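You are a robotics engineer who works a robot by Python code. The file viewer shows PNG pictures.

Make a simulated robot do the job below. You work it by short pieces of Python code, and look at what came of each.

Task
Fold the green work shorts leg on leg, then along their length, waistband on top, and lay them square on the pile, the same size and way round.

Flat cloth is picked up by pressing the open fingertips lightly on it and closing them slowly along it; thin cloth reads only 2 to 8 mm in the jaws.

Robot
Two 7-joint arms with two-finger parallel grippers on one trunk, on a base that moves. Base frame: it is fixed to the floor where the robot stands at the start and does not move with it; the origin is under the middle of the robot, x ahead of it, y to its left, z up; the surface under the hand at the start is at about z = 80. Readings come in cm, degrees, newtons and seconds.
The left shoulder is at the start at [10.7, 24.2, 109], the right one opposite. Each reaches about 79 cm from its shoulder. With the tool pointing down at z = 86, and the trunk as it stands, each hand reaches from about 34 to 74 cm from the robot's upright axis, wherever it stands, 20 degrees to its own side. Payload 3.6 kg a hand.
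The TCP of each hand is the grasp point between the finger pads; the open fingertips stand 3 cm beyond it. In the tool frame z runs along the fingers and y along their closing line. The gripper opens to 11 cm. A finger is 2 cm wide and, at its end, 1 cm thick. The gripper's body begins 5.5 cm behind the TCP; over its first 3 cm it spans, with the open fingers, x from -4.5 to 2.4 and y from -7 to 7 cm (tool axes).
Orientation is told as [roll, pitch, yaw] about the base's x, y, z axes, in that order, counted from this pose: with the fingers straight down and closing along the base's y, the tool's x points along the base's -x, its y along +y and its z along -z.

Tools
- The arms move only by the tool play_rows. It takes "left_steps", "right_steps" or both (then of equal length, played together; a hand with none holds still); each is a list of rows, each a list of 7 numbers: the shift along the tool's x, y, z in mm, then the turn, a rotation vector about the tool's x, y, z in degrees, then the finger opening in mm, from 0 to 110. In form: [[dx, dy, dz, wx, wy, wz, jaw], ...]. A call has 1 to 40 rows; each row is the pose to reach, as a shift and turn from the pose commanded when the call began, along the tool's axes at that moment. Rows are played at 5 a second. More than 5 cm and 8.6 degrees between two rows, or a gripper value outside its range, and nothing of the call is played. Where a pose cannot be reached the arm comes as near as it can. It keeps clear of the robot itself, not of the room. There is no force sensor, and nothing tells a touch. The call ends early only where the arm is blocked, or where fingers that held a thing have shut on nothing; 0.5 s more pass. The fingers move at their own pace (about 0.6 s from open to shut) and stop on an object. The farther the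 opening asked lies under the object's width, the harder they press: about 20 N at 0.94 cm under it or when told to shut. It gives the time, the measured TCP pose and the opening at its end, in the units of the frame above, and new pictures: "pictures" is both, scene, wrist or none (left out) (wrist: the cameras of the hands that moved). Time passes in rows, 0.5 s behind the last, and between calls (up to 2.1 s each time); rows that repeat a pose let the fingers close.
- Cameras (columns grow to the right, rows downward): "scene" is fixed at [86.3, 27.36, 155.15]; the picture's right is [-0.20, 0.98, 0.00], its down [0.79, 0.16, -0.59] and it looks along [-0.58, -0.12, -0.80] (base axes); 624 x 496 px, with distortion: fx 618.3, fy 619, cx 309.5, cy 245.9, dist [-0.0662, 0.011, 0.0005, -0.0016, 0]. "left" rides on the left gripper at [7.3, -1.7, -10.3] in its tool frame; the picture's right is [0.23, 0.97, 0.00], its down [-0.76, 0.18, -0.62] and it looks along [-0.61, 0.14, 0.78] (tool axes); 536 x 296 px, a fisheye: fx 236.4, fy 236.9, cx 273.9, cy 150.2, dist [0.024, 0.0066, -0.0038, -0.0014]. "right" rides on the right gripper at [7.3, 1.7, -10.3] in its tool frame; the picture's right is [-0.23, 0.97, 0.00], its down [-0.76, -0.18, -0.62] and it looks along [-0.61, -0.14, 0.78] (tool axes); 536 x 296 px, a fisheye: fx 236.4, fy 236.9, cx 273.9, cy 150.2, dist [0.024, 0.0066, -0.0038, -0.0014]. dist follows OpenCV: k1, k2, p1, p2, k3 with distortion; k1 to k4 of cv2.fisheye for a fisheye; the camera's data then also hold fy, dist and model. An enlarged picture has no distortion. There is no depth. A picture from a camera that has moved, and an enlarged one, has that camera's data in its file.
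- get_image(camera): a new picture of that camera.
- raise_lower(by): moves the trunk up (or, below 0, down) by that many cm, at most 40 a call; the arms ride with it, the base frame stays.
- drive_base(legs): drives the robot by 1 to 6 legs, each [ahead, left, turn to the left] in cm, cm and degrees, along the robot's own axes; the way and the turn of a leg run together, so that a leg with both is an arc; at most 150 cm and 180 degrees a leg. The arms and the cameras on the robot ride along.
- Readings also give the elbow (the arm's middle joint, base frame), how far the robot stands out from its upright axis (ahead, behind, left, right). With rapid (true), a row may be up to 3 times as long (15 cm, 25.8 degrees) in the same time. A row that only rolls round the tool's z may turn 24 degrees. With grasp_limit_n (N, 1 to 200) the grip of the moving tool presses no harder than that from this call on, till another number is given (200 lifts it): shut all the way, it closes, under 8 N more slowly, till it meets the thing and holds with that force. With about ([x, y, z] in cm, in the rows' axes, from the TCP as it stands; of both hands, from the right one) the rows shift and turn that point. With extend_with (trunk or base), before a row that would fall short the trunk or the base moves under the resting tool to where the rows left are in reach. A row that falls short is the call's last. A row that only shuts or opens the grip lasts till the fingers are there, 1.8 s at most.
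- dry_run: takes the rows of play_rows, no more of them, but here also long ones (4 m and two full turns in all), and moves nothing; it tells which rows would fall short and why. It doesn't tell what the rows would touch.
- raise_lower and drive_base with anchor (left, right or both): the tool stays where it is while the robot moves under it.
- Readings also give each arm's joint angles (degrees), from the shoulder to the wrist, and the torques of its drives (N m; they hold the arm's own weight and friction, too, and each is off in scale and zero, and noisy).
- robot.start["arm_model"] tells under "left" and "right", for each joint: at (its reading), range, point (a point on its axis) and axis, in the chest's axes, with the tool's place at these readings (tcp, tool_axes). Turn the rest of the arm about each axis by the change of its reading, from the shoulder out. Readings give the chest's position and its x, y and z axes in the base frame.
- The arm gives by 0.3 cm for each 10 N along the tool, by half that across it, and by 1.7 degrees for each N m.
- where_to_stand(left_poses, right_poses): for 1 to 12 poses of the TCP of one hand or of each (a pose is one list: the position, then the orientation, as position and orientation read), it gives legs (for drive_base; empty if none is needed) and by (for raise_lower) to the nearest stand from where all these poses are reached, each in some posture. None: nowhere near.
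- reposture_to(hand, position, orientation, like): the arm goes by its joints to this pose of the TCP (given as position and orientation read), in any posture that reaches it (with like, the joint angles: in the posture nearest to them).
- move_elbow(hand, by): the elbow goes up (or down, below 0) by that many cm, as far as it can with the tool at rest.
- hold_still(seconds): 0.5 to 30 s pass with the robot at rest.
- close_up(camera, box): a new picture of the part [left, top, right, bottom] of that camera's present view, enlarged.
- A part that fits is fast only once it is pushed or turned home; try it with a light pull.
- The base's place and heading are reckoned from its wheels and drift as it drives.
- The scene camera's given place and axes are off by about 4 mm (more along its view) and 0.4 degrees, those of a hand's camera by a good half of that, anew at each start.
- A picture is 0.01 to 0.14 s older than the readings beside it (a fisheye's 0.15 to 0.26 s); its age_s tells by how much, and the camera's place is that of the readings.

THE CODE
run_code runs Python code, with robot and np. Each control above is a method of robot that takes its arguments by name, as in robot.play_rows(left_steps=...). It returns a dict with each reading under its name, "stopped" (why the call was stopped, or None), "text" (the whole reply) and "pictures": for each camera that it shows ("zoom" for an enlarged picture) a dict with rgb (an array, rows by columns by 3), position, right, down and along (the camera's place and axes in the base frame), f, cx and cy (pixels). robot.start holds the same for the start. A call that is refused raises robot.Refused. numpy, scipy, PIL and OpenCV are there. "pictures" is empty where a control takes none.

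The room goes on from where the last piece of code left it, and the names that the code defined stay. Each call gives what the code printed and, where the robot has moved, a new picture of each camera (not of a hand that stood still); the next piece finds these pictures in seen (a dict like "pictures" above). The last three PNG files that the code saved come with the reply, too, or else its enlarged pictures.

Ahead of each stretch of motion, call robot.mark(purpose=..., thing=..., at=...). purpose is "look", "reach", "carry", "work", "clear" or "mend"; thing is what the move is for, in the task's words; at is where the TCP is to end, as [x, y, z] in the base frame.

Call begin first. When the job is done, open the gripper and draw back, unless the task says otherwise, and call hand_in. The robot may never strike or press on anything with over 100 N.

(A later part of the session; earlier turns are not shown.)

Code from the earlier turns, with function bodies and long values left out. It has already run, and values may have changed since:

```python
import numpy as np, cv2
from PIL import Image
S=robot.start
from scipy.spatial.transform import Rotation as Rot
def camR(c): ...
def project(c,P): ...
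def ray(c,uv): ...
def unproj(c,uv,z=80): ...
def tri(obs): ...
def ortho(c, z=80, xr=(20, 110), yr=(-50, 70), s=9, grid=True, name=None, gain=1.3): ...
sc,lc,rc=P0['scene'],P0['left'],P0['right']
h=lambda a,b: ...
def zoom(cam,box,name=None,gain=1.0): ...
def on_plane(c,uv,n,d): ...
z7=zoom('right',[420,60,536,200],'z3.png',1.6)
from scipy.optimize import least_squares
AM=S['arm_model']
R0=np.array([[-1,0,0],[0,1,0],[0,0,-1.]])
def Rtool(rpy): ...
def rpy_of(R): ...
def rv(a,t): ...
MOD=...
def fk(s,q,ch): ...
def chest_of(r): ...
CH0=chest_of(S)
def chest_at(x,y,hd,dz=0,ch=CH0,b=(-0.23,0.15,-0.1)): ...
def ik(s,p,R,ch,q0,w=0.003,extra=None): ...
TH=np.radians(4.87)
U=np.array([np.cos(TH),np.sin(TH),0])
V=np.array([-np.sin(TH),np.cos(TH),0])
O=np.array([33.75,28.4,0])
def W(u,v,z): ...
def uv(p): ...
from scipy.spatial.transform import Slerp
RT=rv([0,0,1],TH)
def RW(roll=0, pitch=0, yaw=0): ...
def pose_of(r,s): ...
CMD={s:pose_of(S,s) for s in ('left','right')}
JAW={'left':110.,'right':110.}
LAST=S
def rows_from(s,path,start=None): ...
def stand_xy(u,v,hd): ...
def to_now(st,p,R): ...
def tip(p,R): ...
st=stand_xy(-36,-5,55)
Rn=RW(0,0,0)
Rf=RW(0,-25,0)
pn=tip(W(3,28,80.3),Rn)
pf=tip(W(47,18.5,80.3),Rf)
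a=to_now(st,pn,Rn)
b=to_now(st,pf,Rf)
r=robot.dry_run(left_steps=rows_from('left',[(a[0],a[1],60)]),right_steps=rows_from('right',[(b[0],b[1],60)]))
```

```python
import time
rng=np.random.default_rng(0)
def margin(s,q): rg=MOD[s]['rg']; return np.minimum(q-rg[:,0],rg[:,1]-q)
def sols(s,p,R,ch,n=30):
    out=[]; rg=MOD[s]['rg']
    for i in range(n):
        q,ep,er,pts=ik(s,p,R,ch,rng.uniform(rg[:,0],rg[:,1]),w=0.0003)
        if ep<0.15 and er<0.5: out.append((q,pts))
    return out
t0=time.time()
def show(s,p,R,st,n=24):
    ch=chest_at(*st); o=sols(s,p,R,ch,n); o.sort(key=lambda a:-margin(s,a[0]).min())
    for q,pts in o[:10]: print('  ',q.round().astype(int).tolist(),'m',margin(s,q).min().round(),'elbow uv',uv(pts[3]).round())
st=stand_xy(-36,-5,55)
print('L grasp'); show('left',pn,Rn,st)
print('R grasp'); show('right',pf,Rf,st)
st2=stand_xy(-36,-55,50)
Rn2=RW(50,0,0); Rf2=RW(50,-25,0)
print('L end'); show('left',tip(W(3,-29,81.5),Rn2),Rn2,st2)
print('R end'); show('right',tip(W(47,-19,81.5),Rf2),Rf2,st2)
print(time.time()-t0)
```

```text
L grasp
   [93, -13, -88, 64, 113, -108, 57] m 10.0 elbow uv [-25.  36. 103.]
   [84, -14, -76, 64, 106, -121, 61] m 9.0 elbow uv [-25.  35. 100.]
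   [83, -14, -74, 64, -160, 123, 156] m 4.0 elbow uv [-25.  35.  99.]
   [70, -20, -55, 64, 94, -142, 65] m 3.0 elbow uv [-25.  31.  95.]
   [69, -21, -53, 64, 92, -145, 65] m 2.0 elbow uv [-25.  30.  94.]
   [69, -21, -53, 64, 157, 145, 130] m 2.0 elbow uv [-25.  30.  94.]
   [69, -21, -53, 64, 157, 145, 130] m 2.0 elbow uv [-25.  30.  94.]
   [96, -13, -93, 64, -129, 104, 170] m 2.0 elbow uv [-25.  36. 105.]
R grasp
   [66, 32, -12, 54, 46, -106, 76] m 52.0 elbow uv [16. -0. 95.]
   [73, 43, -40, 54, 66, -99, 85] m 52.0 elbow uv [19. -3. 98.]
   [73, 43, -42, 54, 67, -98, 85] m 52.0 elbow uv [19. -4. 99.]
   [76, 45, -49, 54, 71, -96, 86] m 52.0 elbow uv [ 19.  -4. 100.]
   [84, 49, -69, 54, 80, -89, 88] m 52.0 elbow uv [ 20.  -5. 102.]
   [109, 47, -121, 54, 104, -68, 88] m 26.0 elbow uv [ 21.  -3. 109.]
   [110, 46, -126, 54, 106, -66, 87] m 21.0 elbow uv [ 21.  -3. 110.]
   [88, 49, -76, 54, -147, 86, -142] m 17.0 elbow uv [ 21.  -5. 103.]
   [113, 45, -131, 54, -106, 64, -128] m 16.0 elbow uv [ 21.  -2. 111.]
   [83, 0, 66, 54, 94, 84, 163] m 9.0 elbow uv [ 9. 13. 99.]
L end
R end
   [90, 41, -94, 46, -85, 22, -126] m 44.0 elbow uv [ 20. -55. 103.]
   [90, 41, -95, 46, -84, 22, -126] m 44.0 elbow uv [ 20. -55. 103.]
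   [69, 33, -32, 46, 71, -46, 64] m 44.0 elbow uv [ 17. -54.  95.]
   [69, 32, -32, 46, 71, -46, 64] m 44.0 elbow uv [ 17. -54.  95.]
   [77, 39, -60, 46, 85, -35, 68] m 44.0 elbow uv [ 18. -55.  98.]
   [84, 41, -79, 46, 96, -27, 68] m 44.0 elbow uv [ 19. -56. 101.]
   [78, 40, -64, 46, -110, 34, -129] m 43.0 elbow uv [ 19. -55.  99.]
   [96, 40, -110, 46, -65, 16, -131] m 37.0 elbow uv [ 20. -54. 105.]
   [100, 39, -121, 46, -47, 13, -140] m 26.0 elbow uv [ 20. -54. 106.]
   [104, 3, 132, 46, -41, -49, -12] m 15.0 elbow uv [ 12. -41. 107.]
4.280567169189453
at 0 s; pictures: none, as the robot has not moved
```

```python
def opt_stand(specs,umax,x0,qL,qR,wallv=24.,mg=14,vmax=-2,verbose=True,chf=None):
    # specs: for each arm (tip uvz, roll, pitch range, yaw range)
    def unpack(x): return x[:3],x[3:10],x[10:17],x[17:19],x[19:21]
    def f(x):
        b,ql,qr,pit,yw=unpack(x); ch=chest_at(*stand_xy(*b),**(chf or {})); e=[]
        for i,(s,q) in enumerate((('left',ql),('right',qr))):
            tp,roll,p0,y0=specs[i]; R=RW(roll,pit[i],yw[i]); p=tip(W(*tp),R)
            a,B,pts=fk(s,q,ch); e+= [3*(a-p),60*Rot.from_matrix(B@R.T).as_rotvec()]
            e.append(0.15*np.maximum(0,mg+np.array([0,0,0,14,0,10,0])-margin(s,q)))
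            T=uv(pts); e.append([0.7*max(0,T[3,1]-wallv),0.7*max(0,T[1,1]-21),0.5*max(0,96-T[3,2])*(T[3,0]>-14),0.02*(pit[i]-p0),0.1*(yw[i]-y0),0.2*max(0,-32-pit[i])])
        e.append([3*max(0,b[0]-umax),3*max(0,b[1]-vmax)])
        return np.concatenate(e)
    r=least_squares(f,np.r_[x0,qL,qR,-15,-20,0,0],max_nfev=80)
    b,ql,qr,pit,yw=unpack(r.x); ch=chest_at(*stand_xy(*b),**(chf or {}))
    if verbose:
        print('cost',round(r.cost,2),'base',b.round(1),'pitch',pit.round(),'yaw',yw.round())
        for s,q in (('left',ql),('right',qr)): print('   ',s,q.round().astype(int).tolist(),'sh',uv(fk(s,q,ch)[2][1]).round(),'elbow',uv(fk(s,q,ch)[2][3]).round())
    return r.x
for umax in (-36,-29):
    print('== umax',umax)
    for qL in ([60,-10,-30,80,90,-110,65],[130,0,-130,80,120,-80,60]):
        opt_stand([((3,28,80.3),0,-10,0),((46,19,80.3),0,-15,0)],umax,[umax,-5,40],qL,[84,49,-69,54,80,-89,88])
    print(' end')
    for qL in ([60,-10,-30,80,90,-60,65],[110,0,-100,80,90,-60,60],[110,0,-100,80,-90,60,-100]):
        opt_stand([((3,-29,81.5),50,-10,0),((46,-19,81.5),50,-15,0)],umax,[umax,-55,40],qL,[84,41,-79,46,96,-27,68])
```

```text
== umax -36
cost 0.06 base [-36.  -14.9  58.1] pitch [-21. -28.] yaw [-0. -0.]
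    left [63, -9, -45, 76, 72, -116, 34] sh [-51.   7. 109.] elbow [-32.  24.  91.]
    right [89, 32, -67, 30, 71, -84, 83] sh [-10. -18. 109.] elbow [ 17.  -3. 103.]
cost 0.06 base [-36.  -15.9  59.9] pitch [-21. -28.] yaw [-0. -0.]
    left [68, -9, -50, 71, 74, -111, 32] sh [-51.   6. 109.] elbow [-32.  24.  92.]
    right [89, 33, -70, 30, 73, -83, 84] sh [ -9. -19. 109.] elbow [ 17.  -3. 103.]
 end
cost 0.07 base [-36.  -61.8  52.5] pitch [-26. -25.] yaw [ 0. -0.]
    left [69, -9, -90, 96, 54, -140, 77] sh [-48. -39. 109.] elbow [-27. -24.  91.]
    right [85, 30, -73, 30, 98, -30, 61] sh [-10. -68. 109.] elbow [ 17. -54. 100.]
cost 0.07 base [-36.  -61.8  52.5] pitch [-26. -25.] yaw [-0. -0.]
    left [69, -9, -90, 96, 54, -140, 77] sh [-48. -39. 109.] elbow [-27. -24.  92.]
    right [85, 30, -75, 30, 99, -29, 61] sh [-10. -68. 109.] elbow [ 17. -54. 101.]
cost 2.22 base [-35.9 -55.6  38.6] pitch [-16. -34.] yaw [ 0. -0.]
    left [113, -22, -122, 96, -154, 122, -147] sh [-42. -30. 109.] elbow [-12. -23. 112.]
    right [88, 15, -86, 28, 80, -21, 80] sh [-12. -68. 109.] elbow [ 14. -53. 101.]
== umax -29
cost 0.0 base [-30.2 -14.9  59.2] pitch [-10. -15.] yaw [-0.  0.]
    left [62, -9, -44, 80, 86, -140, 49] sh [-45.   7. 109.] elbow [-27.  24.  90.]
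    right [88, 39, -67, 43, 89, -99, 93] sh [ -4. -18. 109.] elbow [ 24.  -5. 103.]
cost 0.0 base [-29.  -20.1  63.8] pitch [-10. -15.] yaw [-0. -0.]
    left [119, -9, -131, 67, 142, -58, 11] sh [-46.   0. 109.] elbow [-26.  24. 115.]
    right [89, 36, -66, 35, 88, -98, 91] sh [ -2. -21. 109.] elbow [ 24.  -5. 103.]
 end
cost 0.0 base [-29.  -72.9  62.7] pitch [-10. -15.] yaw [0. 0.]
    left [73, -9, -87, 89, 63, -140, 69] sh [-45. -52. 109.] elbow [-27. -32.  94.]
    right [85, 34, -73, 30, 106, -35, 62] sh [ -2. -74. 109.] elbow [ 23. -58. 101.]
cost 0.0 base [-29.  -70.6  58.3] pitch [-10. -15.] yaw [0. 0.]
    left [96, -9, -108, 94, 87, -132, 92] sh [-44. -49. 109.] elbow [-22. -27. 104.]
    right [86, 30, -74, 30, 105, -36, 61] sh [ -3. -74. 109.] elbow [ 23. -58. 101.]
cost 0.05 base [-29.  -56.9  30.5] pitch [ -4. -28.] yaw [ 0. -0.]
    left [112, -10, -121, 111, -150, 135, -143] sh [-32. -31. 109.] elbow [ -2. -22. 112.]
    right [89, 4, -87, 30, 82, -26, 81] sh [ -7. -72. 109.] elbow [ 18. -56. 101.]
at 0 s; pictures: none, as the robot has not moved
```

```python
def upd(r,resync=()):
    global LAST
    LAST=r
    for s in resync: CMD[s]=pose_of(r,s)
def status(r):
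    print('t',r['time_s'],'stopped',r['stopped'])
    b=r['robot x, y, heading']; print('base uvh',uv([b[0],b[1],0])[:2].round(1),round(b[2]-np.degrees(TH),1),'chest',r['chest position'],'out',r.get('stands out'))
    for s in ('left','right'):
        p,R=pose_of(r,s); print(s,'tcp',uv(p).round(2),'tip',uv(p+3*R[:,2]).round(2),'rpy',rpy_of(RT.T@R).round(1),'err',(RT.T@(p-CMD[s][0])).round(2),'open',r[s+'_opening'],'elbow',uv(r[s+'_elbow']).round(0),'\n     q',r[s+'_joint angles'],'tau',r[s+'_joint torques'])
    for k in r:
        if 'short' in k: print(k,r[k])
def leg_to(u,v,hd):
    b=LAST['robot x, y, heading']; x,y,H=stand_xy(u,v,hd); th=np.radians(H-b[2])
    d=rv([0,0,1],-np.radians(b[2]))[:2,:2]@np.array([x-b[0],y-b[1]])
    if abs(th)>1e-4:
        Vm=np.array([[np.sin(th),-(1-np.cos(th))],[1-np.cos(th),np.sin(th)]])/th; d=np.linalg.solve(Vm,d)
    return [float(d[0]),float(d[1]),float(np.degrees(th))]
def drive(u,v,hd,**k):
    l=leg_to(u,v,hd); print('leg',np.round(l,1)); r=robot.drive_base(legs=[l],**k); upd(r,('left','right')); status(r); return r
robot.mark(purpose='reach',thing='green work shorts',at=[float(x) for x in W(3,28,83)])
r=drive(-38,-31,58)
```

```text
leg [-4.3 -4.6 63. ]
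t 3.2 stopped None
base uvh [-37.4 -31.1] 58.1 chest [2.87, 2.03, 109.43] out [43.0, 32.0, 54.0, 34.0]
left tcp [-49.3   15.4  107.78] tip [-49.31  15.42 104.78] rpy [ 0.4 -0.2 58.1] err [0. 0. 0.] open 11.0 elbow [-73.  -0. 131.] 
     q [30.6, 134.3, 1.2, 130.5, 163.4, -93.2, 57.1] tau [2.35, 5.3, 3.75, -3.39, 0.02, -0.08, 0.08]
right tcp [-19.03  -1.9  112.33] tip [-19.04  -1.9  109.33] rpy [ 0.1  0.1 58.1] err [0. 0. 0.] open 11.0 elbow [  6. -16. 126.] 
     q [137.5, 14.0, -79.9, 106.9, -93.5, 118.6, -122.0] tau [12.76, 2.41, 5.35, -2.44, 0.06, 0.06, -0.05]
at 3 s; pictures: scene, right, left
```

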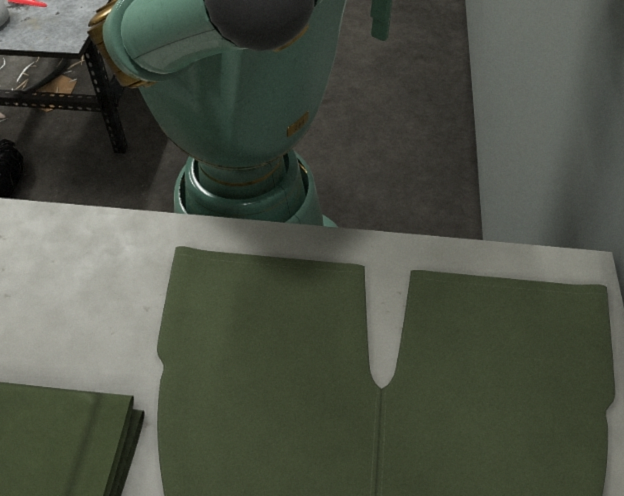

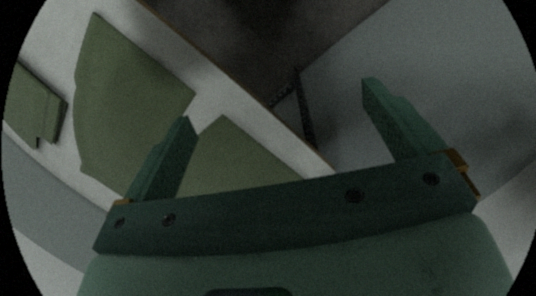

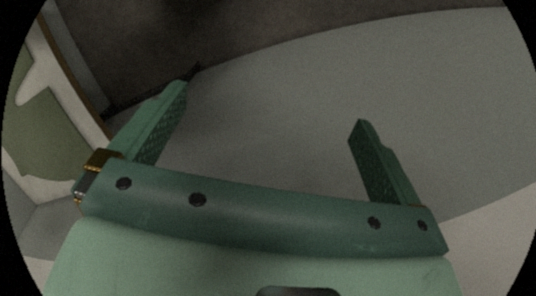

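```python
P1=seen
def orthoT(c,z=80.3,ur=(-10,68),vr=(-72,38),s=10,name=None,gain=1.6,step=10,pts=None):
    us=np.arange(ur[1],ur[0],-1/s); vs=np.arange(vr[1],vr[0],-1/s)
    A,B=np.meshgrid(us,vs,indexing='ij')
    P=O+A[...,None]*U+B[...,None]*V+np.array([0,0,z])
    u=project(c,P).astype(np.float32)
    im=cv2.remap(c['rgb'],u[...,0],u[...,1],cv2.INTER_CUBIC)
    im=np.clip(im.astype(float)*gain,0,255).astype(np.uint8); ov=im.copy()
    for x in range(int(np.ceil(ur[0]/step)*step),int(ur[1])+1,step):
        r=int(round((ur[1]-x)*s)); cv2.line(ov,(0,r),(im.shape[1],r),(255,255,0),1)
        for I in (im,ov): cv2.putText(I,str(x),(2,r-2),0,0.45,(255,60,60),1)
    for y in range(int(np.ceil(vr[0]/step)*step),int(vr[1])+1,step):
        r=int(round((vr[1]-y)*s)); cv2.line(ov,(r,0),(r,im.shape[0]),(255,255,0),1)
        for I in (im,ov): cv2.putText(I,str(y),(r+2,12),0,0.45,(255,60,60),1)
    im=cv2.addWeighted(im,0.78,ov,0.22,0)
    if pts is not None:
        for a in pts: cv2.circle(im,(int(round((vr[1]-a[1])*s)),int(round((ur[1]-a[0])*s))),3,(255,0,255),-1)
    if name: Image.fromarray(im).save(name)
    return im
za=zoom('right',[0,50,100,160],'z1.png',2.0)
orthoT(P1['right'],name='z2.png',gain=2)
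zb=zoom('left',[0,0,200,140],'z3.png',3)
```

```text
at 3 s; pictures: z1.png, z2.png, z3.png
```

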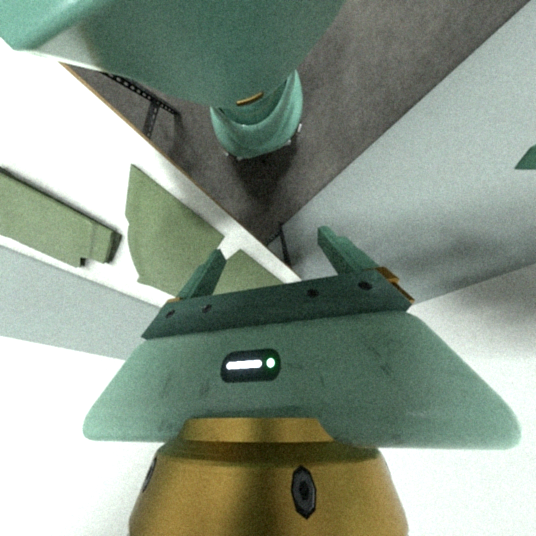

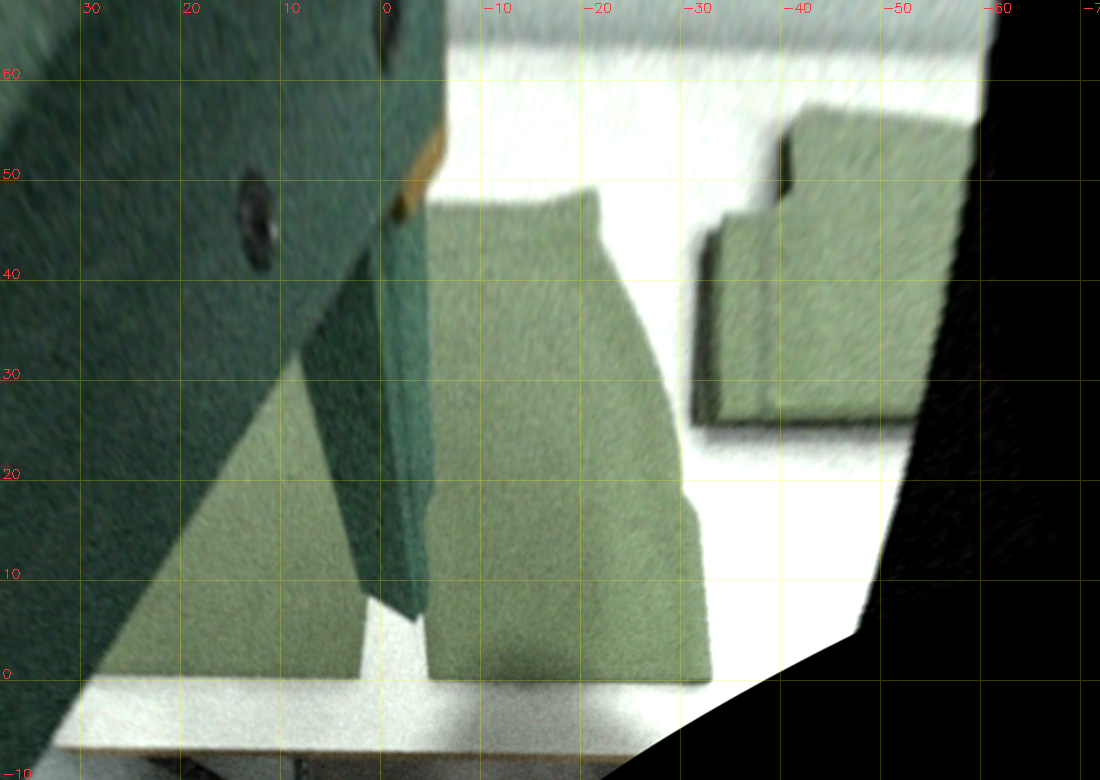

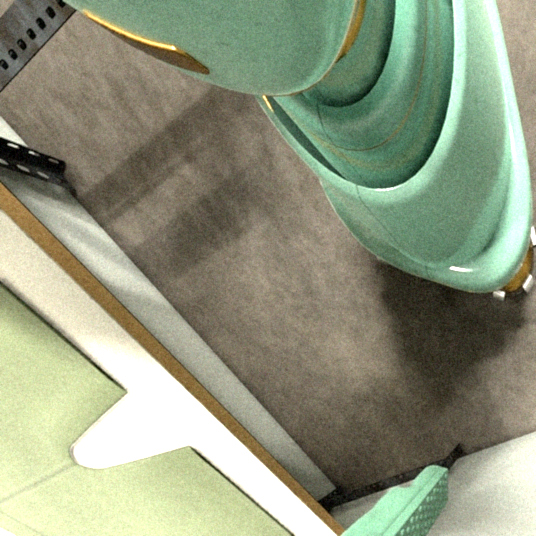

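```python
za=zoom('right',[24,85,74,150],'z1.png',1.6)
orthoT(za,z=82.3,ur=(15,62),vr=(-68,-15),s=16,name='z2.png',step=5,gain=1.3)
zc=zoom('right',[70,110,135,205])
orthoT(zc,z=80.3,ur=(15,62),vr=(-45,5),s=16,name='z3.png',step=5,gain=1.3)
```

```text
at 3 s; pictures: z1.png, z2.png, z3.png
```

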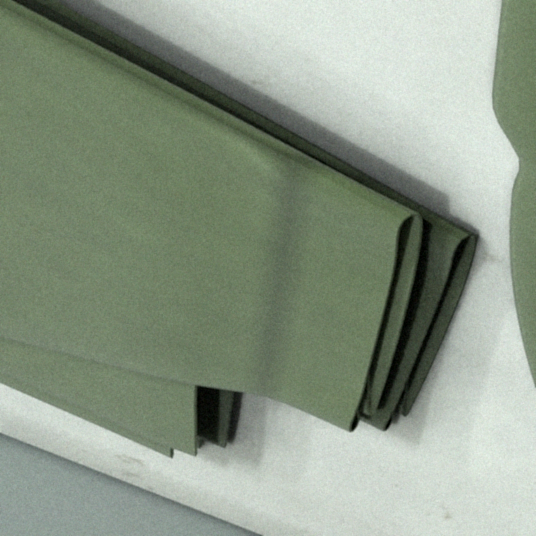

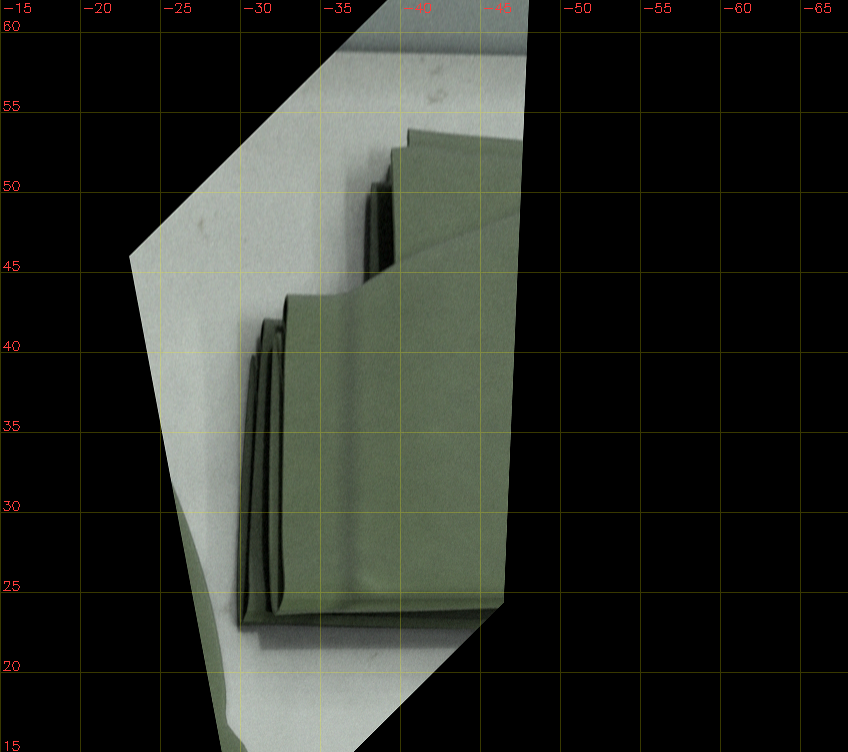

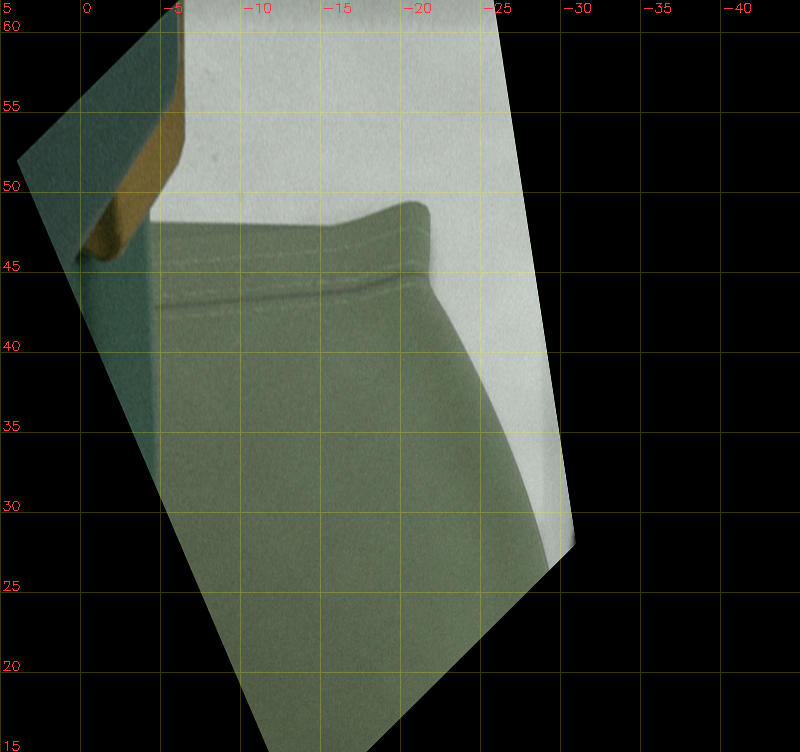

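```python
print('leftcam floor',uv(unproj(zb,[(75,192),(462,445),(335,492)],0)).round(1))
zw=zoom('right',[0,50,100,160])
print('rightcam floor',uv(unproj(zw,[(180,114),(281,224)],0)).round(1))
zw2=zoom('right',[60,0,200,60],'z1.png',2.5)
# odometry offset from hem corners etc.
zd=zoom('right',[80,0,240,140])
orthoT(zd,ur=(-10,25),vr=(-40,15),s=18,name='z2.png',step=5,gain=1.3)
# postures
b=LAST['robot x, y, heading']; chN=chest_of(LAST)
stG=stand_xy(-32,-15,58)
Rn=RW(0,-15,0); Rf=RW(0,-20,0)
for s,tp,R,q0 in (('left',(3,28,80.3),Rn,[63,-9,-45,76,72,-116,34]),('right',(45,18.5,80.3),Rf,[100,47,-100,54,-120,70,-130])):
    q,ep,er,pts=ik(s,tip(W(*tp),R),R,chest_at(*stG),q0); print(s,q.round(),ep,er,uv(pts[3]).round())
for s,tp,R,q0 in (('left',(3,22,92),Rn,[75,-9,-55,76,80,-116,34]),('right',(42,12,92),Rf,[100,47,-100,54,-120,70,-130])):
    q,ep,er,pts=ik(s,tip(W(*tp),R),R,chest_at(*stG),q0); print(s,q.round(),ep,er,uv(pts[3]).round())
```

```text
leftcam floor [[ 61.7 -64.7   0. ]
 [ -4.5  30.3  -0. ]
 [ 67.9  29.8   0. ]]
rightcam floor [[ -4.4 -65.5   0. ]
 [ -3.3  32.1   0. ]]
left [  63.   -6.  -47.   82.   82. -129.   44.] 0.0009621318380499119 0.0011810168357857137 [-29.  25.  90.]
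right [ 102.   39. -106.   47. -122.   81. -133.] 0.0005832382079897279 0.0017630161063511738 [ 23.  -6. 107.]
left [  90.   -1.  -66.   90.  111. -124.   68.] 0.0016800996296002168 0.003006946294970886 [-28.  31. 102.]
right [ 121.   56. -110.   77. -130.   99. -132.] 0.001403733841679297 0.0014625953263980537 [ 25. -15. 114.]
at 3 s; pictures: z1.png, z2.png
```

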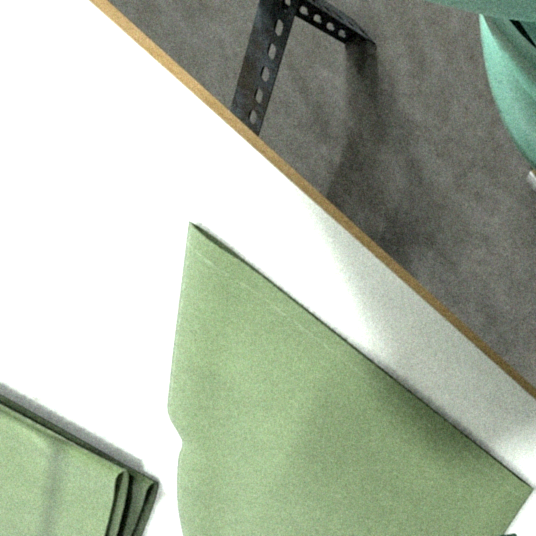

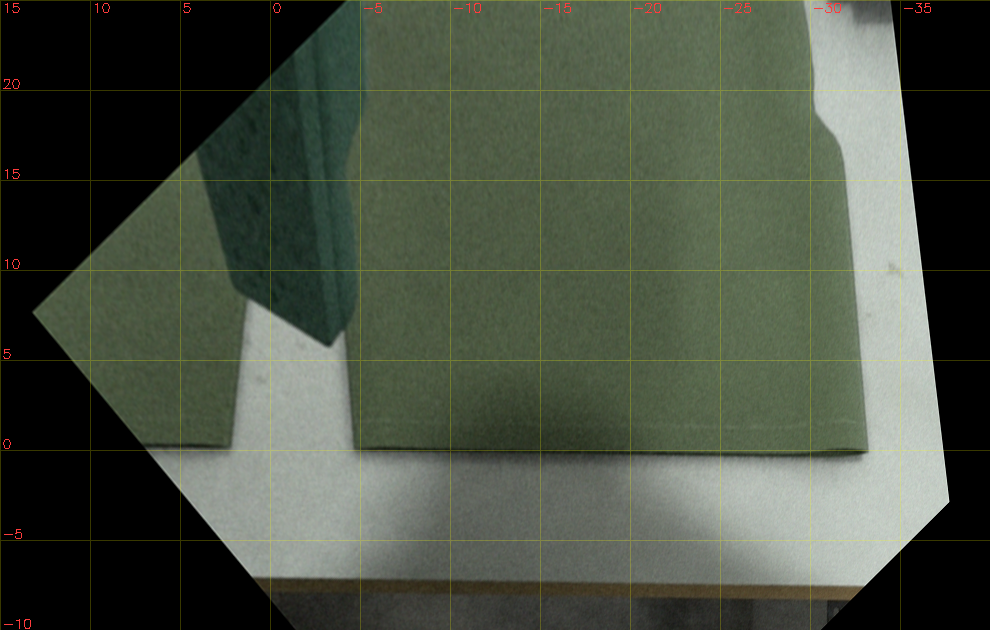

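```python
O0=O.copy(); TH0=TH
def set_frame(du=0,dv=0,dth=0):
    # features were seen displaced by (du,dv) at the origin and turned by dth deg
    global O,TH,U,V,RT
    O=O+du*U+dv*V; TH=TH+np.radians(dth); U=np.array([np.cos(TH),np.sin(TH),0]); V=np.array([-np.sin(TH),np.cos(TH),0]); RT=rv([0,0,1],TH)
def scn(c):
    Rz=rv([0,0,1],TH-TH0); d=dict(c); d['position']=Rz@(c['position']-O0)+O
    for k in ('right','down','along'): d[k]=Rz@c[k]
    return d
set_frame(0.1,-1.25,-0.4)
def RG(yaw=0,tilt=0,roll=0):
    # tilt about the closing axis (fingers lean away from the camera side), then yaw, then roll about u
    return RT@rv([1,0,0],np.radians(roll))@rv([0,0,1],np.radians(yaw))@rv([0,1,0],np.radians(-tilt))@R0
def swivel_worst(pts):
    sh,el,wr=pts[1],pts[3],pts[5]; a=(wr-sh)/np.linalg.norm(wr-sh); c=sh+a*((el-sh)@a); rad=np.linalg.norm(el-c)
    return (c-O)@V+rad*np.sqrt(1-(a@V)**2)
def solve2(ride,rollL,rollR,verbose=True):
    def parts(x): return x[:3],x[3],x[4:32].reshape(4,7),x[32:36],x[36:40]
    spec=[('left',(2.5,29.8,80.3),0,25,28),('right',(46,18.8,80.3),0,5,20),('left',(2.5,-30.5,81.5),rollL,0,10),('right',(46,-19.5,81.5),rollR,0,20)]
    def f(x,out=False):
        b,du,Q,yw,tl=parts(x); e=[]
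        for i,(s,tp,ro,y0,t0) in enumerate(spec):
            bb=b+([du,-ride,0] if i>=2 else np.zeros(3)); ch=chest_at(*stand_xy(*bb)); R=RG(yw[i],tl[i],ro); q=Q[i]
            a,B,pts=fk(s,q,ch); e+=[3*(a-tip(W(*tp),R)),60*Rot.from_matrix(B@R.T).as_rotvec(),0.15*np.maximum(0,np.array([12,12,12,26,12,18,12])-margin(s,q))]
            e.append([(0.3 if i==0 else 0.05)*(yw[i]-y0),(0.3 if i==0 else 0.04)*(tl[i]-t0),0.2*max(0,tl[i]-32),0.4*max(0,swivel_worst(pts)-28) if i==0 else 0,0.5*max(0,96-pts[3,2])*(uv(pts[3])[0]>-14)])
            if out: print('  ',s,q.round().astype(int).tolist(),'yaw',round(yw[i]),'tilt',round(tl[i]),'elb',uv(pts[3]).round(),'worst',round(swivel_worst(pts),1),'err',np.linalg.norm(a-tip(W(*tp),R)).round(2))
        ve=b[1]-ride
        e.append([3*max(0,b[0]+28),3*max(0,b[0]+du+28),3*max(0,30.5-np.hypot(b[0]+du+4.4,max(0,ve+62))),0.3*du])
        return np.concatenate(e)
    x0=np.r_[-30,-20,55,0,[63,-6,-47,82,82,-129,44],[102,39,-106,47,-122,81,-133],[96,-9,-108,94,87,-132,92],[90,41,-94,46,-85,22,-126],25,5,0,0,28,20,10,20]
    r=least_squares(f,x0,max_nfev=60); print('ride',ride,'rolls',rollL,rollR,'cost',round(r.cost,2),'base',r.x[:3].round(1),'du',r.x[3].round(1)); f(r.x,True); return r.x
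for ride,a,b in ((28,35,45),(28,20,45),(36,40,45),(44,45,45)): solve2(ride,a,b)
```

```text
ride 28 rolls 35 45 cost 1.15 base [-31.7 -23.1  56.8] du -1.2
   left [58, 2, -38, 86, 61, -111, 47] yaw 25 tilt 28 elb [-32.  18.  88.] worst 28.4 err 0.0
   right [98, 22, -109, 27, -120, 66, -138] yaw 14 tilt 33 elb [ 18.  -7. 105.] worst -1.8 err 0.02
   left [58, -16, -90, 106, 57, -141, 77] yaw -7 tilt 33 elb [-26. -18.  88.] worst -13.5 err 0.02
   right [100, 65, -110, 74, -96, 22, -107] yaw 0 tilt 20 elb [ 25. -57. 107.] worst -29.7 err 0.0
ride 28 rolls 20 45 cost 0.67 base [-32.1 -22.6  58. ] du -0.6
   left [59, 0, -39, 84, 60, -110, 47] yaw 25 tilt 28 elb [-33.  18.  88.] worst 28.2 err 0.0
   right [99, 24, -109, 28, -121, 68, -136] yaw 10 tilt 32 elb [ 18.  -6. 105.] worst -0.9 err 0.01
   left [70, -14, -90, 108, 68, -125, 83] yaw -5 tilt 32 elb [-26. -13.  92.] worst -10.5 err 0.01
   right [101, 68, -111, 77, -98, 21, -106] yaw 0 tilt 20 elb [ 25. -57. 107.] worst -28.7 err 0.0
ride 36 rolls 40 45 cost 0.7 base [-33.7 -21.6  58.8] du -0.8
   left [58, -7, -36, 80, 54, -111, 44] yaw 25 tilt 28 elb [-32.  17.  88.] worst 28.2 err 0.0
   right [99, 26, -110, 28, -119, 66, -138] yaw 11 tilt 32 elb [ 17.  -6. 105.] worst -0.2 err 0.01
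   left [65, -14, -90, 101, 51, -131, 70] yaw -3 tilt 32 elb [-29. -22.  90.] worst -18.1 err 0.01
   right [95, 56, -101, 59, -88, 26, -120] yaw 0 tilt 20 elb [ 23. -57. 105.] worst -36.3 err 0.0
ride 44 rolls 45 45 cost 0.35 base [-34.3 -21.   59.6] du -0.6
   left [63, -4, -45, 78, 59, -106, 48] yaw 25 tilt 28 elb [-33.  20.  90.] worst 28.1 err 0.0
   right [98, 28, -105, 28, -123, 68, -138] yaw 9 tilt 32 elb [ 17.  -5. 105.] worst 0.6 err 0.01
   left [72, -13, -90, 93, 56, -130, 69] yaw -1 tilt 24 elb [-29. -26.  93.] worst -24.3 err 0.01
   right [91, 39, -92, 33, -81, 33, -136] yaw 0 tilt 20 elb [ 19. -55. 103.] worst -45.5 err 0.0
at 3 s; pictures: none, as the robot has not moved
```

```python
def base_uvh():
    b=LAST['robot x, y, heading']; return np.r_[uv([b[0],b[1],0])[:2],b[2]-np.degrees(TH)]
print(base_uvh())
G=(-32.5,-21,57); stG=stand_xy(*G); chN=chest_of(LAST)
RnG=RG(25,28,0); RfG=RG(8,30,0)
pL,RL=to_now(stG,tip(W(2.5,24,89),RnG),RnG)
pR,RR=to_now(stG,tip(W(44,14,89),RfG),RfG)
qL,ep,er,pts=ik('left',pL,RL,chN,[66,2,-42,92,70,-108,55]); print(qL.round(1),ep,er,uv(pts[3]),uv(pL),uv(pR))
q0=np.array(LAST['left_joint angles'])
for t in np.linspace(0,1,11):
    p,R,pts=fk('left',q0+(qL-q0)*t,chN); print(round(t,1),'tcp',uv(p).round(),'elb',uv(pts[3]).round(),'wr',uv(pts[5]).round(),'z-axis',(RT.T@R[:,2]).round(2))
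def lerp(a,b,n,j0,j1,ease=True):
    sl=Slerp([0,1],Rot.from_matrix([a[1],b[1]])); out=[]
    for i in range(1,n+1):
        t=i/n; s=(0.5*t+0.5*(3*t*t-2*t**3)) if ease else t
        out.append((a[0]+(b[0]-a[0])*s,sl(s).as_matrix(),j0+(j1-j0)*t))
    return out
pathR=lerp(CMD['right'],(pR,RR),20,110,60)
print(robot.dry_run(right_steps=rows_from('right',pathR))['text'])
```

```text
[-37.30646961 -30.1170518   58.53      ]
[  70.2    1.3  -50.1   96.4   81.  -128.1   76.7] 0.0013380327525783305 0.002972654882807105 [-37.19014159  13.79657829  93.12045808] [-4.78057361 15.17232619 91.64884278] [36.75244543  6.66470191 91.59807621]
0.0 tcp [-50.  16. 108.] elb [-73.   0. 131.] wr [-49.  16. 127.] z-axis [-0.    0.01 -1.  ]
0.1 tcp [-51.  20. 106.] elb [-77.   3. 125.] wr [-53.  19. 125.] z-axis [ 0.11  0.03 -0.99]
0.2 tcp [-51.  23. 103.] elb [-79.   6. 118.] wr [-55.  23. 122.] z-axis [ 0.2   0.04 -0.98]
0.3 tcp [-50.  26.  99.] elb [-78.   9. 112.] wr [-55.  25. 118.] z-axis [ 0.26  0.04 -0.96]
0.4 tcp [-47.  28.  95.] elb [-76.  12. 106.] wr [-53.  28. 113.] z-axis [ 0.31  0.03 -0.95]
0.5 tcp [-42.  29.  91.] elb [-72.  15. 100.] wr [-48.  29. 109.] z-axis [ 0.34  0.01 -0.94]
0.6 tcp [-35.  29.  89.] elb [-66.  17.  96.] wr [-42.  29. 106.] z-axis [ 0.36  0.01 -0.93]
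0.7 tcp [-28.  28.  87.] elb [-59.  18.  93.] wr [-35.  28. 105.] z-axis [ 0.36  0.02 -0.93]
0.8 tcp [-20.  25.  87.] elb [-52.  18.  92.] wr [-27.  24. 105.] z-axis [ 0.37  0.06 -0.93]
0.9 tcp [-12.  21.  89.] elb [-44.  16.  92.] wr [-19.  19. 106.] z-axis [ 0.38  0.12 -0.92]
1.0 tcp [-5. 15. 92.] elb [-37.  14.  93.] wr [-13.  11. 108.] z-axis [ 0.42  0.21 -0.88]
every row is in reach
at 3 s; pictures: scene
```

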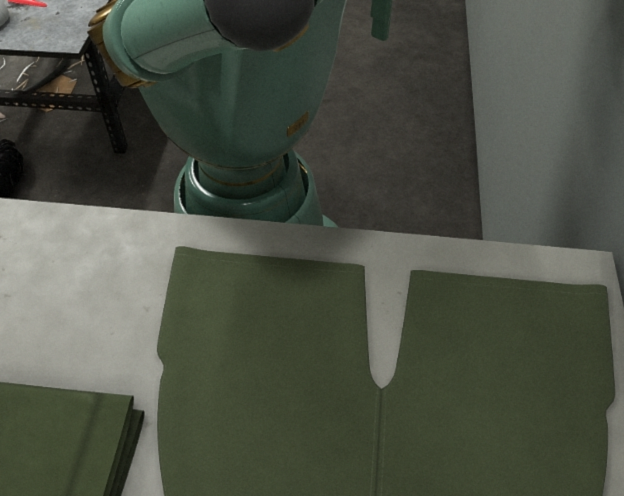

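```python
def swing(q0,q1,ch):
    T=[fk('left',q0+(q1-q0)*t,ch) for t in np.linspace(0,1,21)]
    return dict(tcpv=max(uv(a[0])[1] for a in T).round(1),wrv=max(uv(a[2][5])[1] for a in T).round(1),elv=max(uv(a[2][3])[1] for a in T).round(1),zmin=min(a[0][2] for a in T).round(1))
for tp in ((-7.3,15,89),(-8,5,92),(-12,5,95),(-15,5,98),(-20,8,100),(-25,10,100)):
    for q3 in (-45,-65):
        R=RL; p=tip(W(*tp),R)
        q,ep,er,pts=ik('left',p,R,chN,[70,0,q3,110,75,-120,70]); print(tp,q.round().astype(int).tolist(),round(ep,2),swing(q0,q,chN),uv(pts[3]).round())
```

```text
(-7.3, 15, 89) [69, 8, -52, 106, 87, -132, 84] 0.0 {'tcpv': np.float64(27.0), 'wrv': np.float64(27.2), 'elv': np.float64(18.0), 'zmin': np.float64(87.3)} [-40.  15.  93.]
(-7.3, 15, 89) [74, 11, -58, 106, 88, -124, 84] 0.0 {'tcpv': np.float64(26.8), 'wrv': np.float64(27.2), 'elv': np.float64(19.0), 'zmin': np.float64(88.0)} [-41.  17.  95.]
(-8, 5, 92) [85, 6, -69, 117, 101, -131, 111] 0.0 {'tcpv': np.float64(22.2), 'wrv': np.float64(24.5), 'elv': np.float64(20.4), 'zmin': np.float64(90.3)} [-38.  17. 100.]
(-8, 5, 92) [88, 7, -72, 117, 100, -127, 110] 0.0 {'tcpv': np.float64(22.2), 'wrv': np.float64(24.5), 'elv': np.float64(20.8), 'zmin': np.float64(90.9)} [-38.  18. 101.]
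(-12, 5, 95) [95, 13, -71, 125, 109, -127, 116] 0.0 {'tcpv': np.float64(20.4), 'wrv': np.float64(22.6), 'elv': np.float64(21.9), 'zmin': np.float64(94.2)} [-40.  20. 105.]
(-12, 5, 95) [97, 14, -73, 125, 108, -123, 115] 0.0 {'tcpv': np.float64(20.5), 'wrv': np.float64(22.6), 'elv': np.float64(22.1), 'zmin': np.float64(94.6)} [-41.  20. 106.]
(-15, 5, 98) [102, 18, -70, 130, 117, -124, 118] 0.0 {'tcpv': np.float64(19.3), 'wrv': np.float64(21.3), 'elv': np.float64(22.6), 'zmin': np.float64(97.4)} [-43.  21. 109.]
(-15, 5, 98) [105, 19, -72, 130, 115, -120, 117] 0.0 {'tcpv': np.float64(19.3), 'wrv': np.float64(21.2), 'elv': np.float64(22.7), 'zmin': np.float64(97.7)} [-43.  21. 110.]
(-20, 8, 100) [104, 29, -65, 136, 123, -123, 113] 0.0 {'tcpv': np.float64(18.3), 'wrv': np.float64(19.6), 'elv': np.float64(22.9), 'zmin': np.float64(99.3)} [-49.  23. 110.]
(-20, 8, 100) [107, 30, -68, 136, 122, -119, 111] 0.0 {'tcpv': np.float64(18.4), 'wrv': np.float64(19.6), 'elv': np.float64(22.9), 'zmin': np.float64(99.6)} [-49.  23. 111.]
(-25, 10, 100) [101, 40, -60, 142, 127, -122, 108] 0.0 {'tcpv': np.float64(17.2), 'wrv': np.float64(18.0), 'elv': np.float64(22.8), 'zmin': np.float64(99.7)} [-55.  23. 109.]
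(-25, 10, 100) [104, 42, -63, 142, 125, -118, 106] 0.0 {'tcpv': np.float64(17.3), 'wrv': np.float64(18.0), 'elv': np.float64(22.7), 'zmin': np.float64(100.0)} [-56.  23. 110.]
at 3 s; pictures: none, as the robot has not moved
```

```python
def play(L=None,R=None,pictures='none',quiet=False,**k):
    a={}
    if L: a['left_steps']=rows_from('left',L)
    if R: a['right_steps']=rows_from('right',R)
    r=robot.play_rows(pictures=pictures,**a,**k)
    bad=r['stopped'] or any('short' in x for x in r)
    for s,pth in (('left',L),('right',R)):
        if pth:
            CMD[s]=pose_of(r,s) if bad else (pth[-1][0].copy(),pth[-1][1].copy()); JAW[s]=pth[-1][2]
    upd(r)
    if not quiet or bad: status(r)
    if bad: print(r['text'])
    return r
def dry(L=None,R=None):
    a={}
    if L: a['left_steps']=rows_from('left',L)
    if R: a['right_steps']=rows_from('right',R)
    t=robot.dry_run(**a)['text']; print(t); return t
def mark(purpose,p,thing='green work shorts'): robot.mark(purpose=purpose,thing=thing,at=[round(float(x),1) for x in p])
mark('reach',tip(W(46,18.8,80.3),RfG))
pathR=lerp(CMD['right'],(pR,RR),17,110,56)
r=play(R=pathR)
pL2=tip(W(-8,9.5,91),RL)
q,ep,er,pts=ik('left',pL2,RL,chest_of(LAST),[70,0,-50,110,85,-130,90]); print(q.round(),swing(q0,q,chN),uv(pts[3]))
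mark('reach',tip(W(2.5,29.8,80.3),RnG))
r=robot.reposture_to(hand='left',position=pL2.tolist(),orientation=rpy_of(RL).tolist(),like=q.tolist()); upd(r,('left',)); status(r)
```

```text
t 7.9 stopped None
base uvh [-37.3 -30.1] 58.5 chest [2.85, 2.05, 109.43] out [74.0, 32.0, 54.0, 50.0]
left tcp [-49.51  16.34 107.77] tip [-49.53  16.36 104.77] rpy [ 0.4 -0.2 58.5] err [ 0.    0.03 -0.01] open 11.0 elbow [-73.   0. 131.] 
     q [30.5, 134.3, 1.3, 130.5, 163.4, -93.3, 57.1] tau [2.79, 5.09, 3.6, -3.33, 0.01, -0.05, 0.06]
right tcp [36.73  6.63 91.66] tip [38.22  6.87 89.07] rpy [ -0.2 -30.2   9.5] err [-0.02 -0.03  0.06] open 5.62 elbow [ 17. -22. 112.] 
     q [113.2, 41.3, -110.4, 60.9, -130.3, 83.7, -130.4] tau [20.38, -1.3, 5.43, -1.4, -0.39, -0.2, -0.09]
[  75.    7.  -59.  114.   97. -138.  101.] {'tcpv': np.float64(23.8), 'wrv': np.float64(25.3), 'elv': np.float64(18.9), 'zmin': np.float64(88.6)} [-39.02043375  16.20867815  95.08581614]
Traceback (most recent call last):
  File "code18", line 27, in <module>
    r=robot.reposture_to(hand='left',position=pL2.tolist(),orientation=rpy_of(RL).tolist(),like=q.tolist()); upd(r,('left',)); status(r)
Refused: it found no way there; nothing moved
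at 8 s; pictures: scene, right
```

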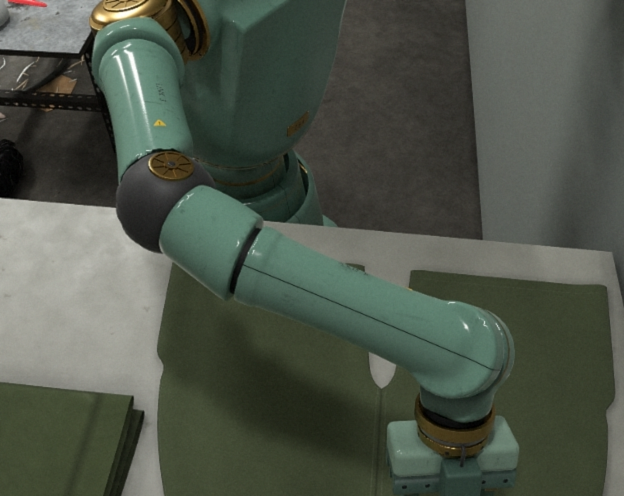

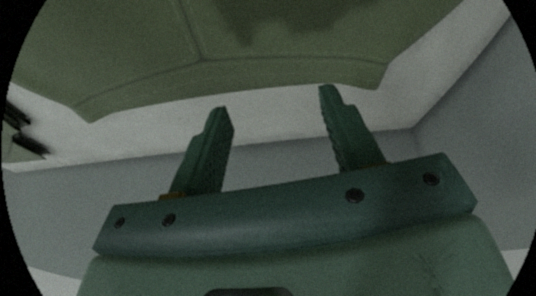

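```python
P2=seen
for tp,yaw,tilt in (((-8,9.5,91),26.5,28),((-7,15,92),26.5,28),((-7,12,96),26.5,28),((-8,10,96),26.5,10),((-12,10,98),40,10),((-20,12,100),50,10)):
    R=RG(yaw,tilt); p=tip(W(*tp),R); print(tp,yaw,tilt); dry(L=[(p,R,110)])
    for q3 in (-55,-90):
        q,ep,er,pts=ik('left',p,R,chest_of(LAST),[60-q3/3,5,q3,110,100,-110,80],w=0.01); print('    ',q.round().astype(int).tolist(),round(ep,2),swing(q0,q,chN),uv(pts[3]).round())
```

```text
(-8, 9.5, 91) 26.5 28
left hand would fall short: row 1 (row 1: joint 2 at its end (1 is at the shoulder); short by 12.1 cm and 11.0 degrees; another posture of the arm reaches the last pose; with extend_with the robot looks for a place from which the rows are in reach)
     [84, 12, -68, 114, 96, -123, 99] 0.01 {'tcpv': np.float64(23.8), 'wrv': np.float64(25.3), 'elv': np.float64(20.6), 'zmin': np.float64(90.1)} [-40.  19. 100.]
     [96, 15, -80, 114, 95, -107, 98] 0.0 {'tcpv': np.float64(23.7), 'wrv': np.float64(25.3), 'elv': np.float64(22.0), 'zmin': np.float64(92.0)} [-41.  21. 105.]
(-7, 15, 92) 26.5 28
left hand would fall short: row 1 (row 1: joint 1, 2 at its end (1 is at the shoulder); short by 10.6 cm and 10.0 degrees; another posture of the arm reaches the last pose; with extend_with the robot looks for a place from which the rows are in reach)
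     [83, 13, -62, 106, 94, -121, 87] 0.0 {'tcpv': np.float64(26.7), 'wrv': np.float64(27.4), 'elv': np.float64(20.6), 'zmin': np.float64(91.1)} [-41.  19.  99.]
     [96, 18, -76, 106, 95, -104, 85] 0.0 {'tcpv': np.float64(26.3), 'wrv': np.float64(27.3), 'elv': np.float64(22.1), 'zmin': np.float64(92.7)} [-42.  21. 105.]
(-7, 12, 96) 26.5 28
left hand would fall short: row 1 (row 1: joint 2 at its end (1 is at the shoulder); short by 11.7 cm and 11.0 degrees; another posture of the arm reaches the last pose; with extend_with the robot looks for a place from which the rows are in reach)
     [92, 11, -65, 108, 103, -123, 96] 0.01 {'tcpv': np.float64(25.2), 'wrv': np.float64(26.6), 'elv': np.float64(21.5), 'zmin': np.float64(94.3)} [-40.  20. 104.]
     [102, 15, -76, 108, 103, -108, 93] 0.0 {'tcpv': np.float64(25.0), 'wrv': np.float64(26.5), 'elv': np.float64(22.5), 'zmin': np.float64(95.9)} [-41.  21. 109.]
(-8, 10, 96) 26.5 10
left hand would fall short: row 1 (row 1: joint 2 at its end (1 is at the shoulder); short by 14.9 cm and 12.0 degrees; another posture of the arm reaches the last pose; with extend_with the robot looks for a place from which the rows are in reach)
     [103, 7, -73, 94, 126, -126, 97] 0.01 {'tcpv': np.float64(24.8), 'wrv': np.float64(29.6), 'elv': np.float64(22.3), 'zmin': np.float64(96.6)} [-37.  19. 109.]
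     [111, 9, -82, 94, 126, -114, 91] 0.01 {'tcpv': np.float64(24.6), 'wrv': np.float64(29.5), 'elv': np.float64(22.7), 'zmin': np.float64(97.8)} [-38.  19. 113.]
(-12, 10, 98) 40 10
left hand would fall short: row 1 (row 1: joint 2 at its end (1 is at the shoulder); short by 11.4 cm and 6.0 degrees; another posture of the arm reaches the last pose; with extend_with the robot looks for a place from which the rows are in reach)
     [111, 13, -78, 102, 132, -122, 113] 0.01 {'tcpv': np.float64(22.8), 'wrv': np.float64(27.5), 'elv': np.float64(22.8), 'zmin': np.float64(99.0)} [-40.  20. 113.]
     [118, 14, -86, 102, 132, -111, 106] 0.01 {'tcpv': np.float64(22.7), 'wrv': np.float64(27.4), 'elv': np.float64(22.9), 'zmin': np.float64(100.0)} [-41.  20. 117.]
(-20, 12, 100) 50 10
left hand would fall short: row 1 (row 1: joint 2 at its end (1 is at the shoulder); short by 3.1 cm and 1.0 degrees; another posture of the arm reaches the last pose; with extend_with the robot looks for a place from which the rows are in reach)
     [117, 27, -80, 115, 139, -121, 122] 0.02 {'tcpv': np.float64(20.2), 'wrv': np.float64(24.3), 'elv': np.float64(22.8), 'zmin': np.float64(100.9)} [-48.  22. 116.]
     [125, 28, -89, 115, 137, -110, 115] 0.01 {'tcpv': np.float64(20.1), 'wrv': np.float64(24.2), 'elv': np.float64(22.4), 'zmin': np.float64(101.6)} [-49.  21. 120.]
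at 8 s; pictures: scene
```

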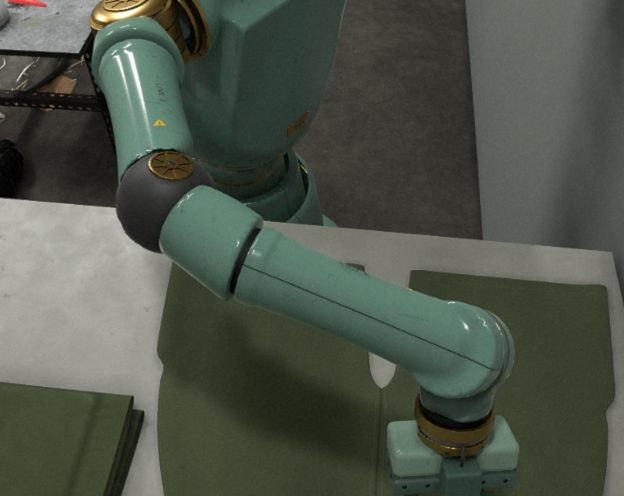

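```python
R=RG(26.5,28); p=tip(W(-7,11,94),R)
q,ep,er,pts=ik('left',p,R,chest_of(LAST),[100,15,-78,110,100,-105,93],w=0.01); print(q.round(),ep,swing(q0,q,chN),uv(pts[3]))
try:
    r=robot.reposture_to(hand='left',position=p.tolist(),orientation=rpy_of(R).tolist(),like=q.tolist()); upd(r,('left',)); status(r)
except robot.Refused as e: print('refused',e)
```

```text
[ 101.   15.  -79.  109.  100. -106.   94.] 0.0003574200589722744 {'tcpv': np.float64(24.6), 'wrv': np.float64(26.1), 'elv': np.float64(22.4), 'zmin': np.float64(94.5)} [-40.82608698  20.63800391 107.89636021]
refused it found no way there; nothing moved
at 8 s; pictures: scene
```

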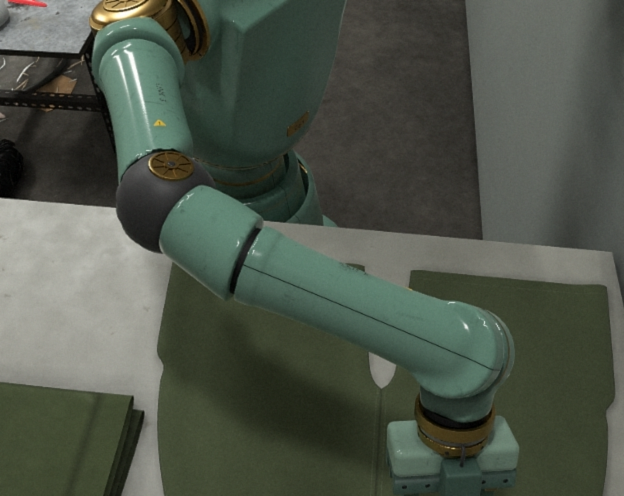

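```python
done=False
for tp,yaw,tilt,like in (((-10,6,100),30,20,[112,15,-82,112,118,-110,110]),((-14,8,100),40,10,[118,16,-86,108,132,-111,110]),((-20,10,100),50,10,[120,25,-85,115,137,-112,120]),((-28,10,102),55,10,[120,42,-80,125,137,-110,115]),((-36,11,103),58,5,[110,65,-60,130,145,-108,105])):
    R=RG(yaw,tilt); p=tip(W(*tp),R)
    q,ep,er,pts=ik('left',p,R,chest_of(LAST),like,w=0.01); sw=swing(q0,q,chN); print(tp,q.round(),round(ep,2),sw,uv(pts[3]).round())
    if sw['tcpv']>25 or sw['wrv']>27.5 or ep>0.3: continue
    try:
        r=robot.reposture_to(hand='left',position=p.tolist(),orientation=rpy_of(R).tolist(),like=q.tolist()); upd(r,('left',)); status(r); done=True; break
    except robot.Refused as e: print('refused',e)
```

```text
(-10, 6, 100) [ 116.   11.  -79.  110.  123. -112.  107.] 0.0 {'tcpv': np.float64(22.1), 'wrv': np.float64(25.4), 'elv': np.float64(22.9), 'zmin': np.float64(100.6)} [-39.  19. 116.]
refused it found no way there; nothing moved
(-14, 8, 100) [ 122.   16.  -85.  107.  136. -112.  111.] 0.0 {'tcpv': np.float64(21.3), 'wrv': np.float64(25.9), 'elv': np.float64(22.9), 'zmin': np.float64(101.6)} [-42.  20. 119.]
refused it found no way there; nothing moved
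(-20, 10, 100) [ 123.   26.  -85.  118.  139. -113.  121.] 0.0 {'tcpv': np.float64(19.6), 'wrv': np.float64(23.6), 'elv': np.float64(22.6), 'zmin': np.float64(101.6)} [-48.  21. 119.]
t 13.9 stopped None
base uvh [-37.3 -30.1] 58.5 chest [2.86, 2.03, 109.47] out [74.0, 32.0, 41.0, 50.0]
left tcp [-20.33   9.64 102.95] tip [-19.99  10.04  99.99] rpy [ 0.  -9.9 50. ] err [0. 0. 0.] open 11.0 elbow [-48.  21. 119.] 
     q [124.5, 26.3, -86.6, 117.4, 138.4, -111.3, 119.6] tau [9.49, 0.61, 5.85, -1.95, -0.05, -0.17, 0.05]
right tcp [36.74  6.67 91.68] tip [38.23  6.91 89.09] rpy [ -0.2 -30.2   9.5] err [-0.02  0.01  0.08] open 5.62 elbow [ 17. -22. 112.] 
     q [113.3, 41.1, -110.6, 60.7, -130.0, 83.6, -130.4] tau [20.81, -0.8, 5.25, -1.27, -0.48, -0.16, -0.05]
at 14 s; pictures: scene, left
```

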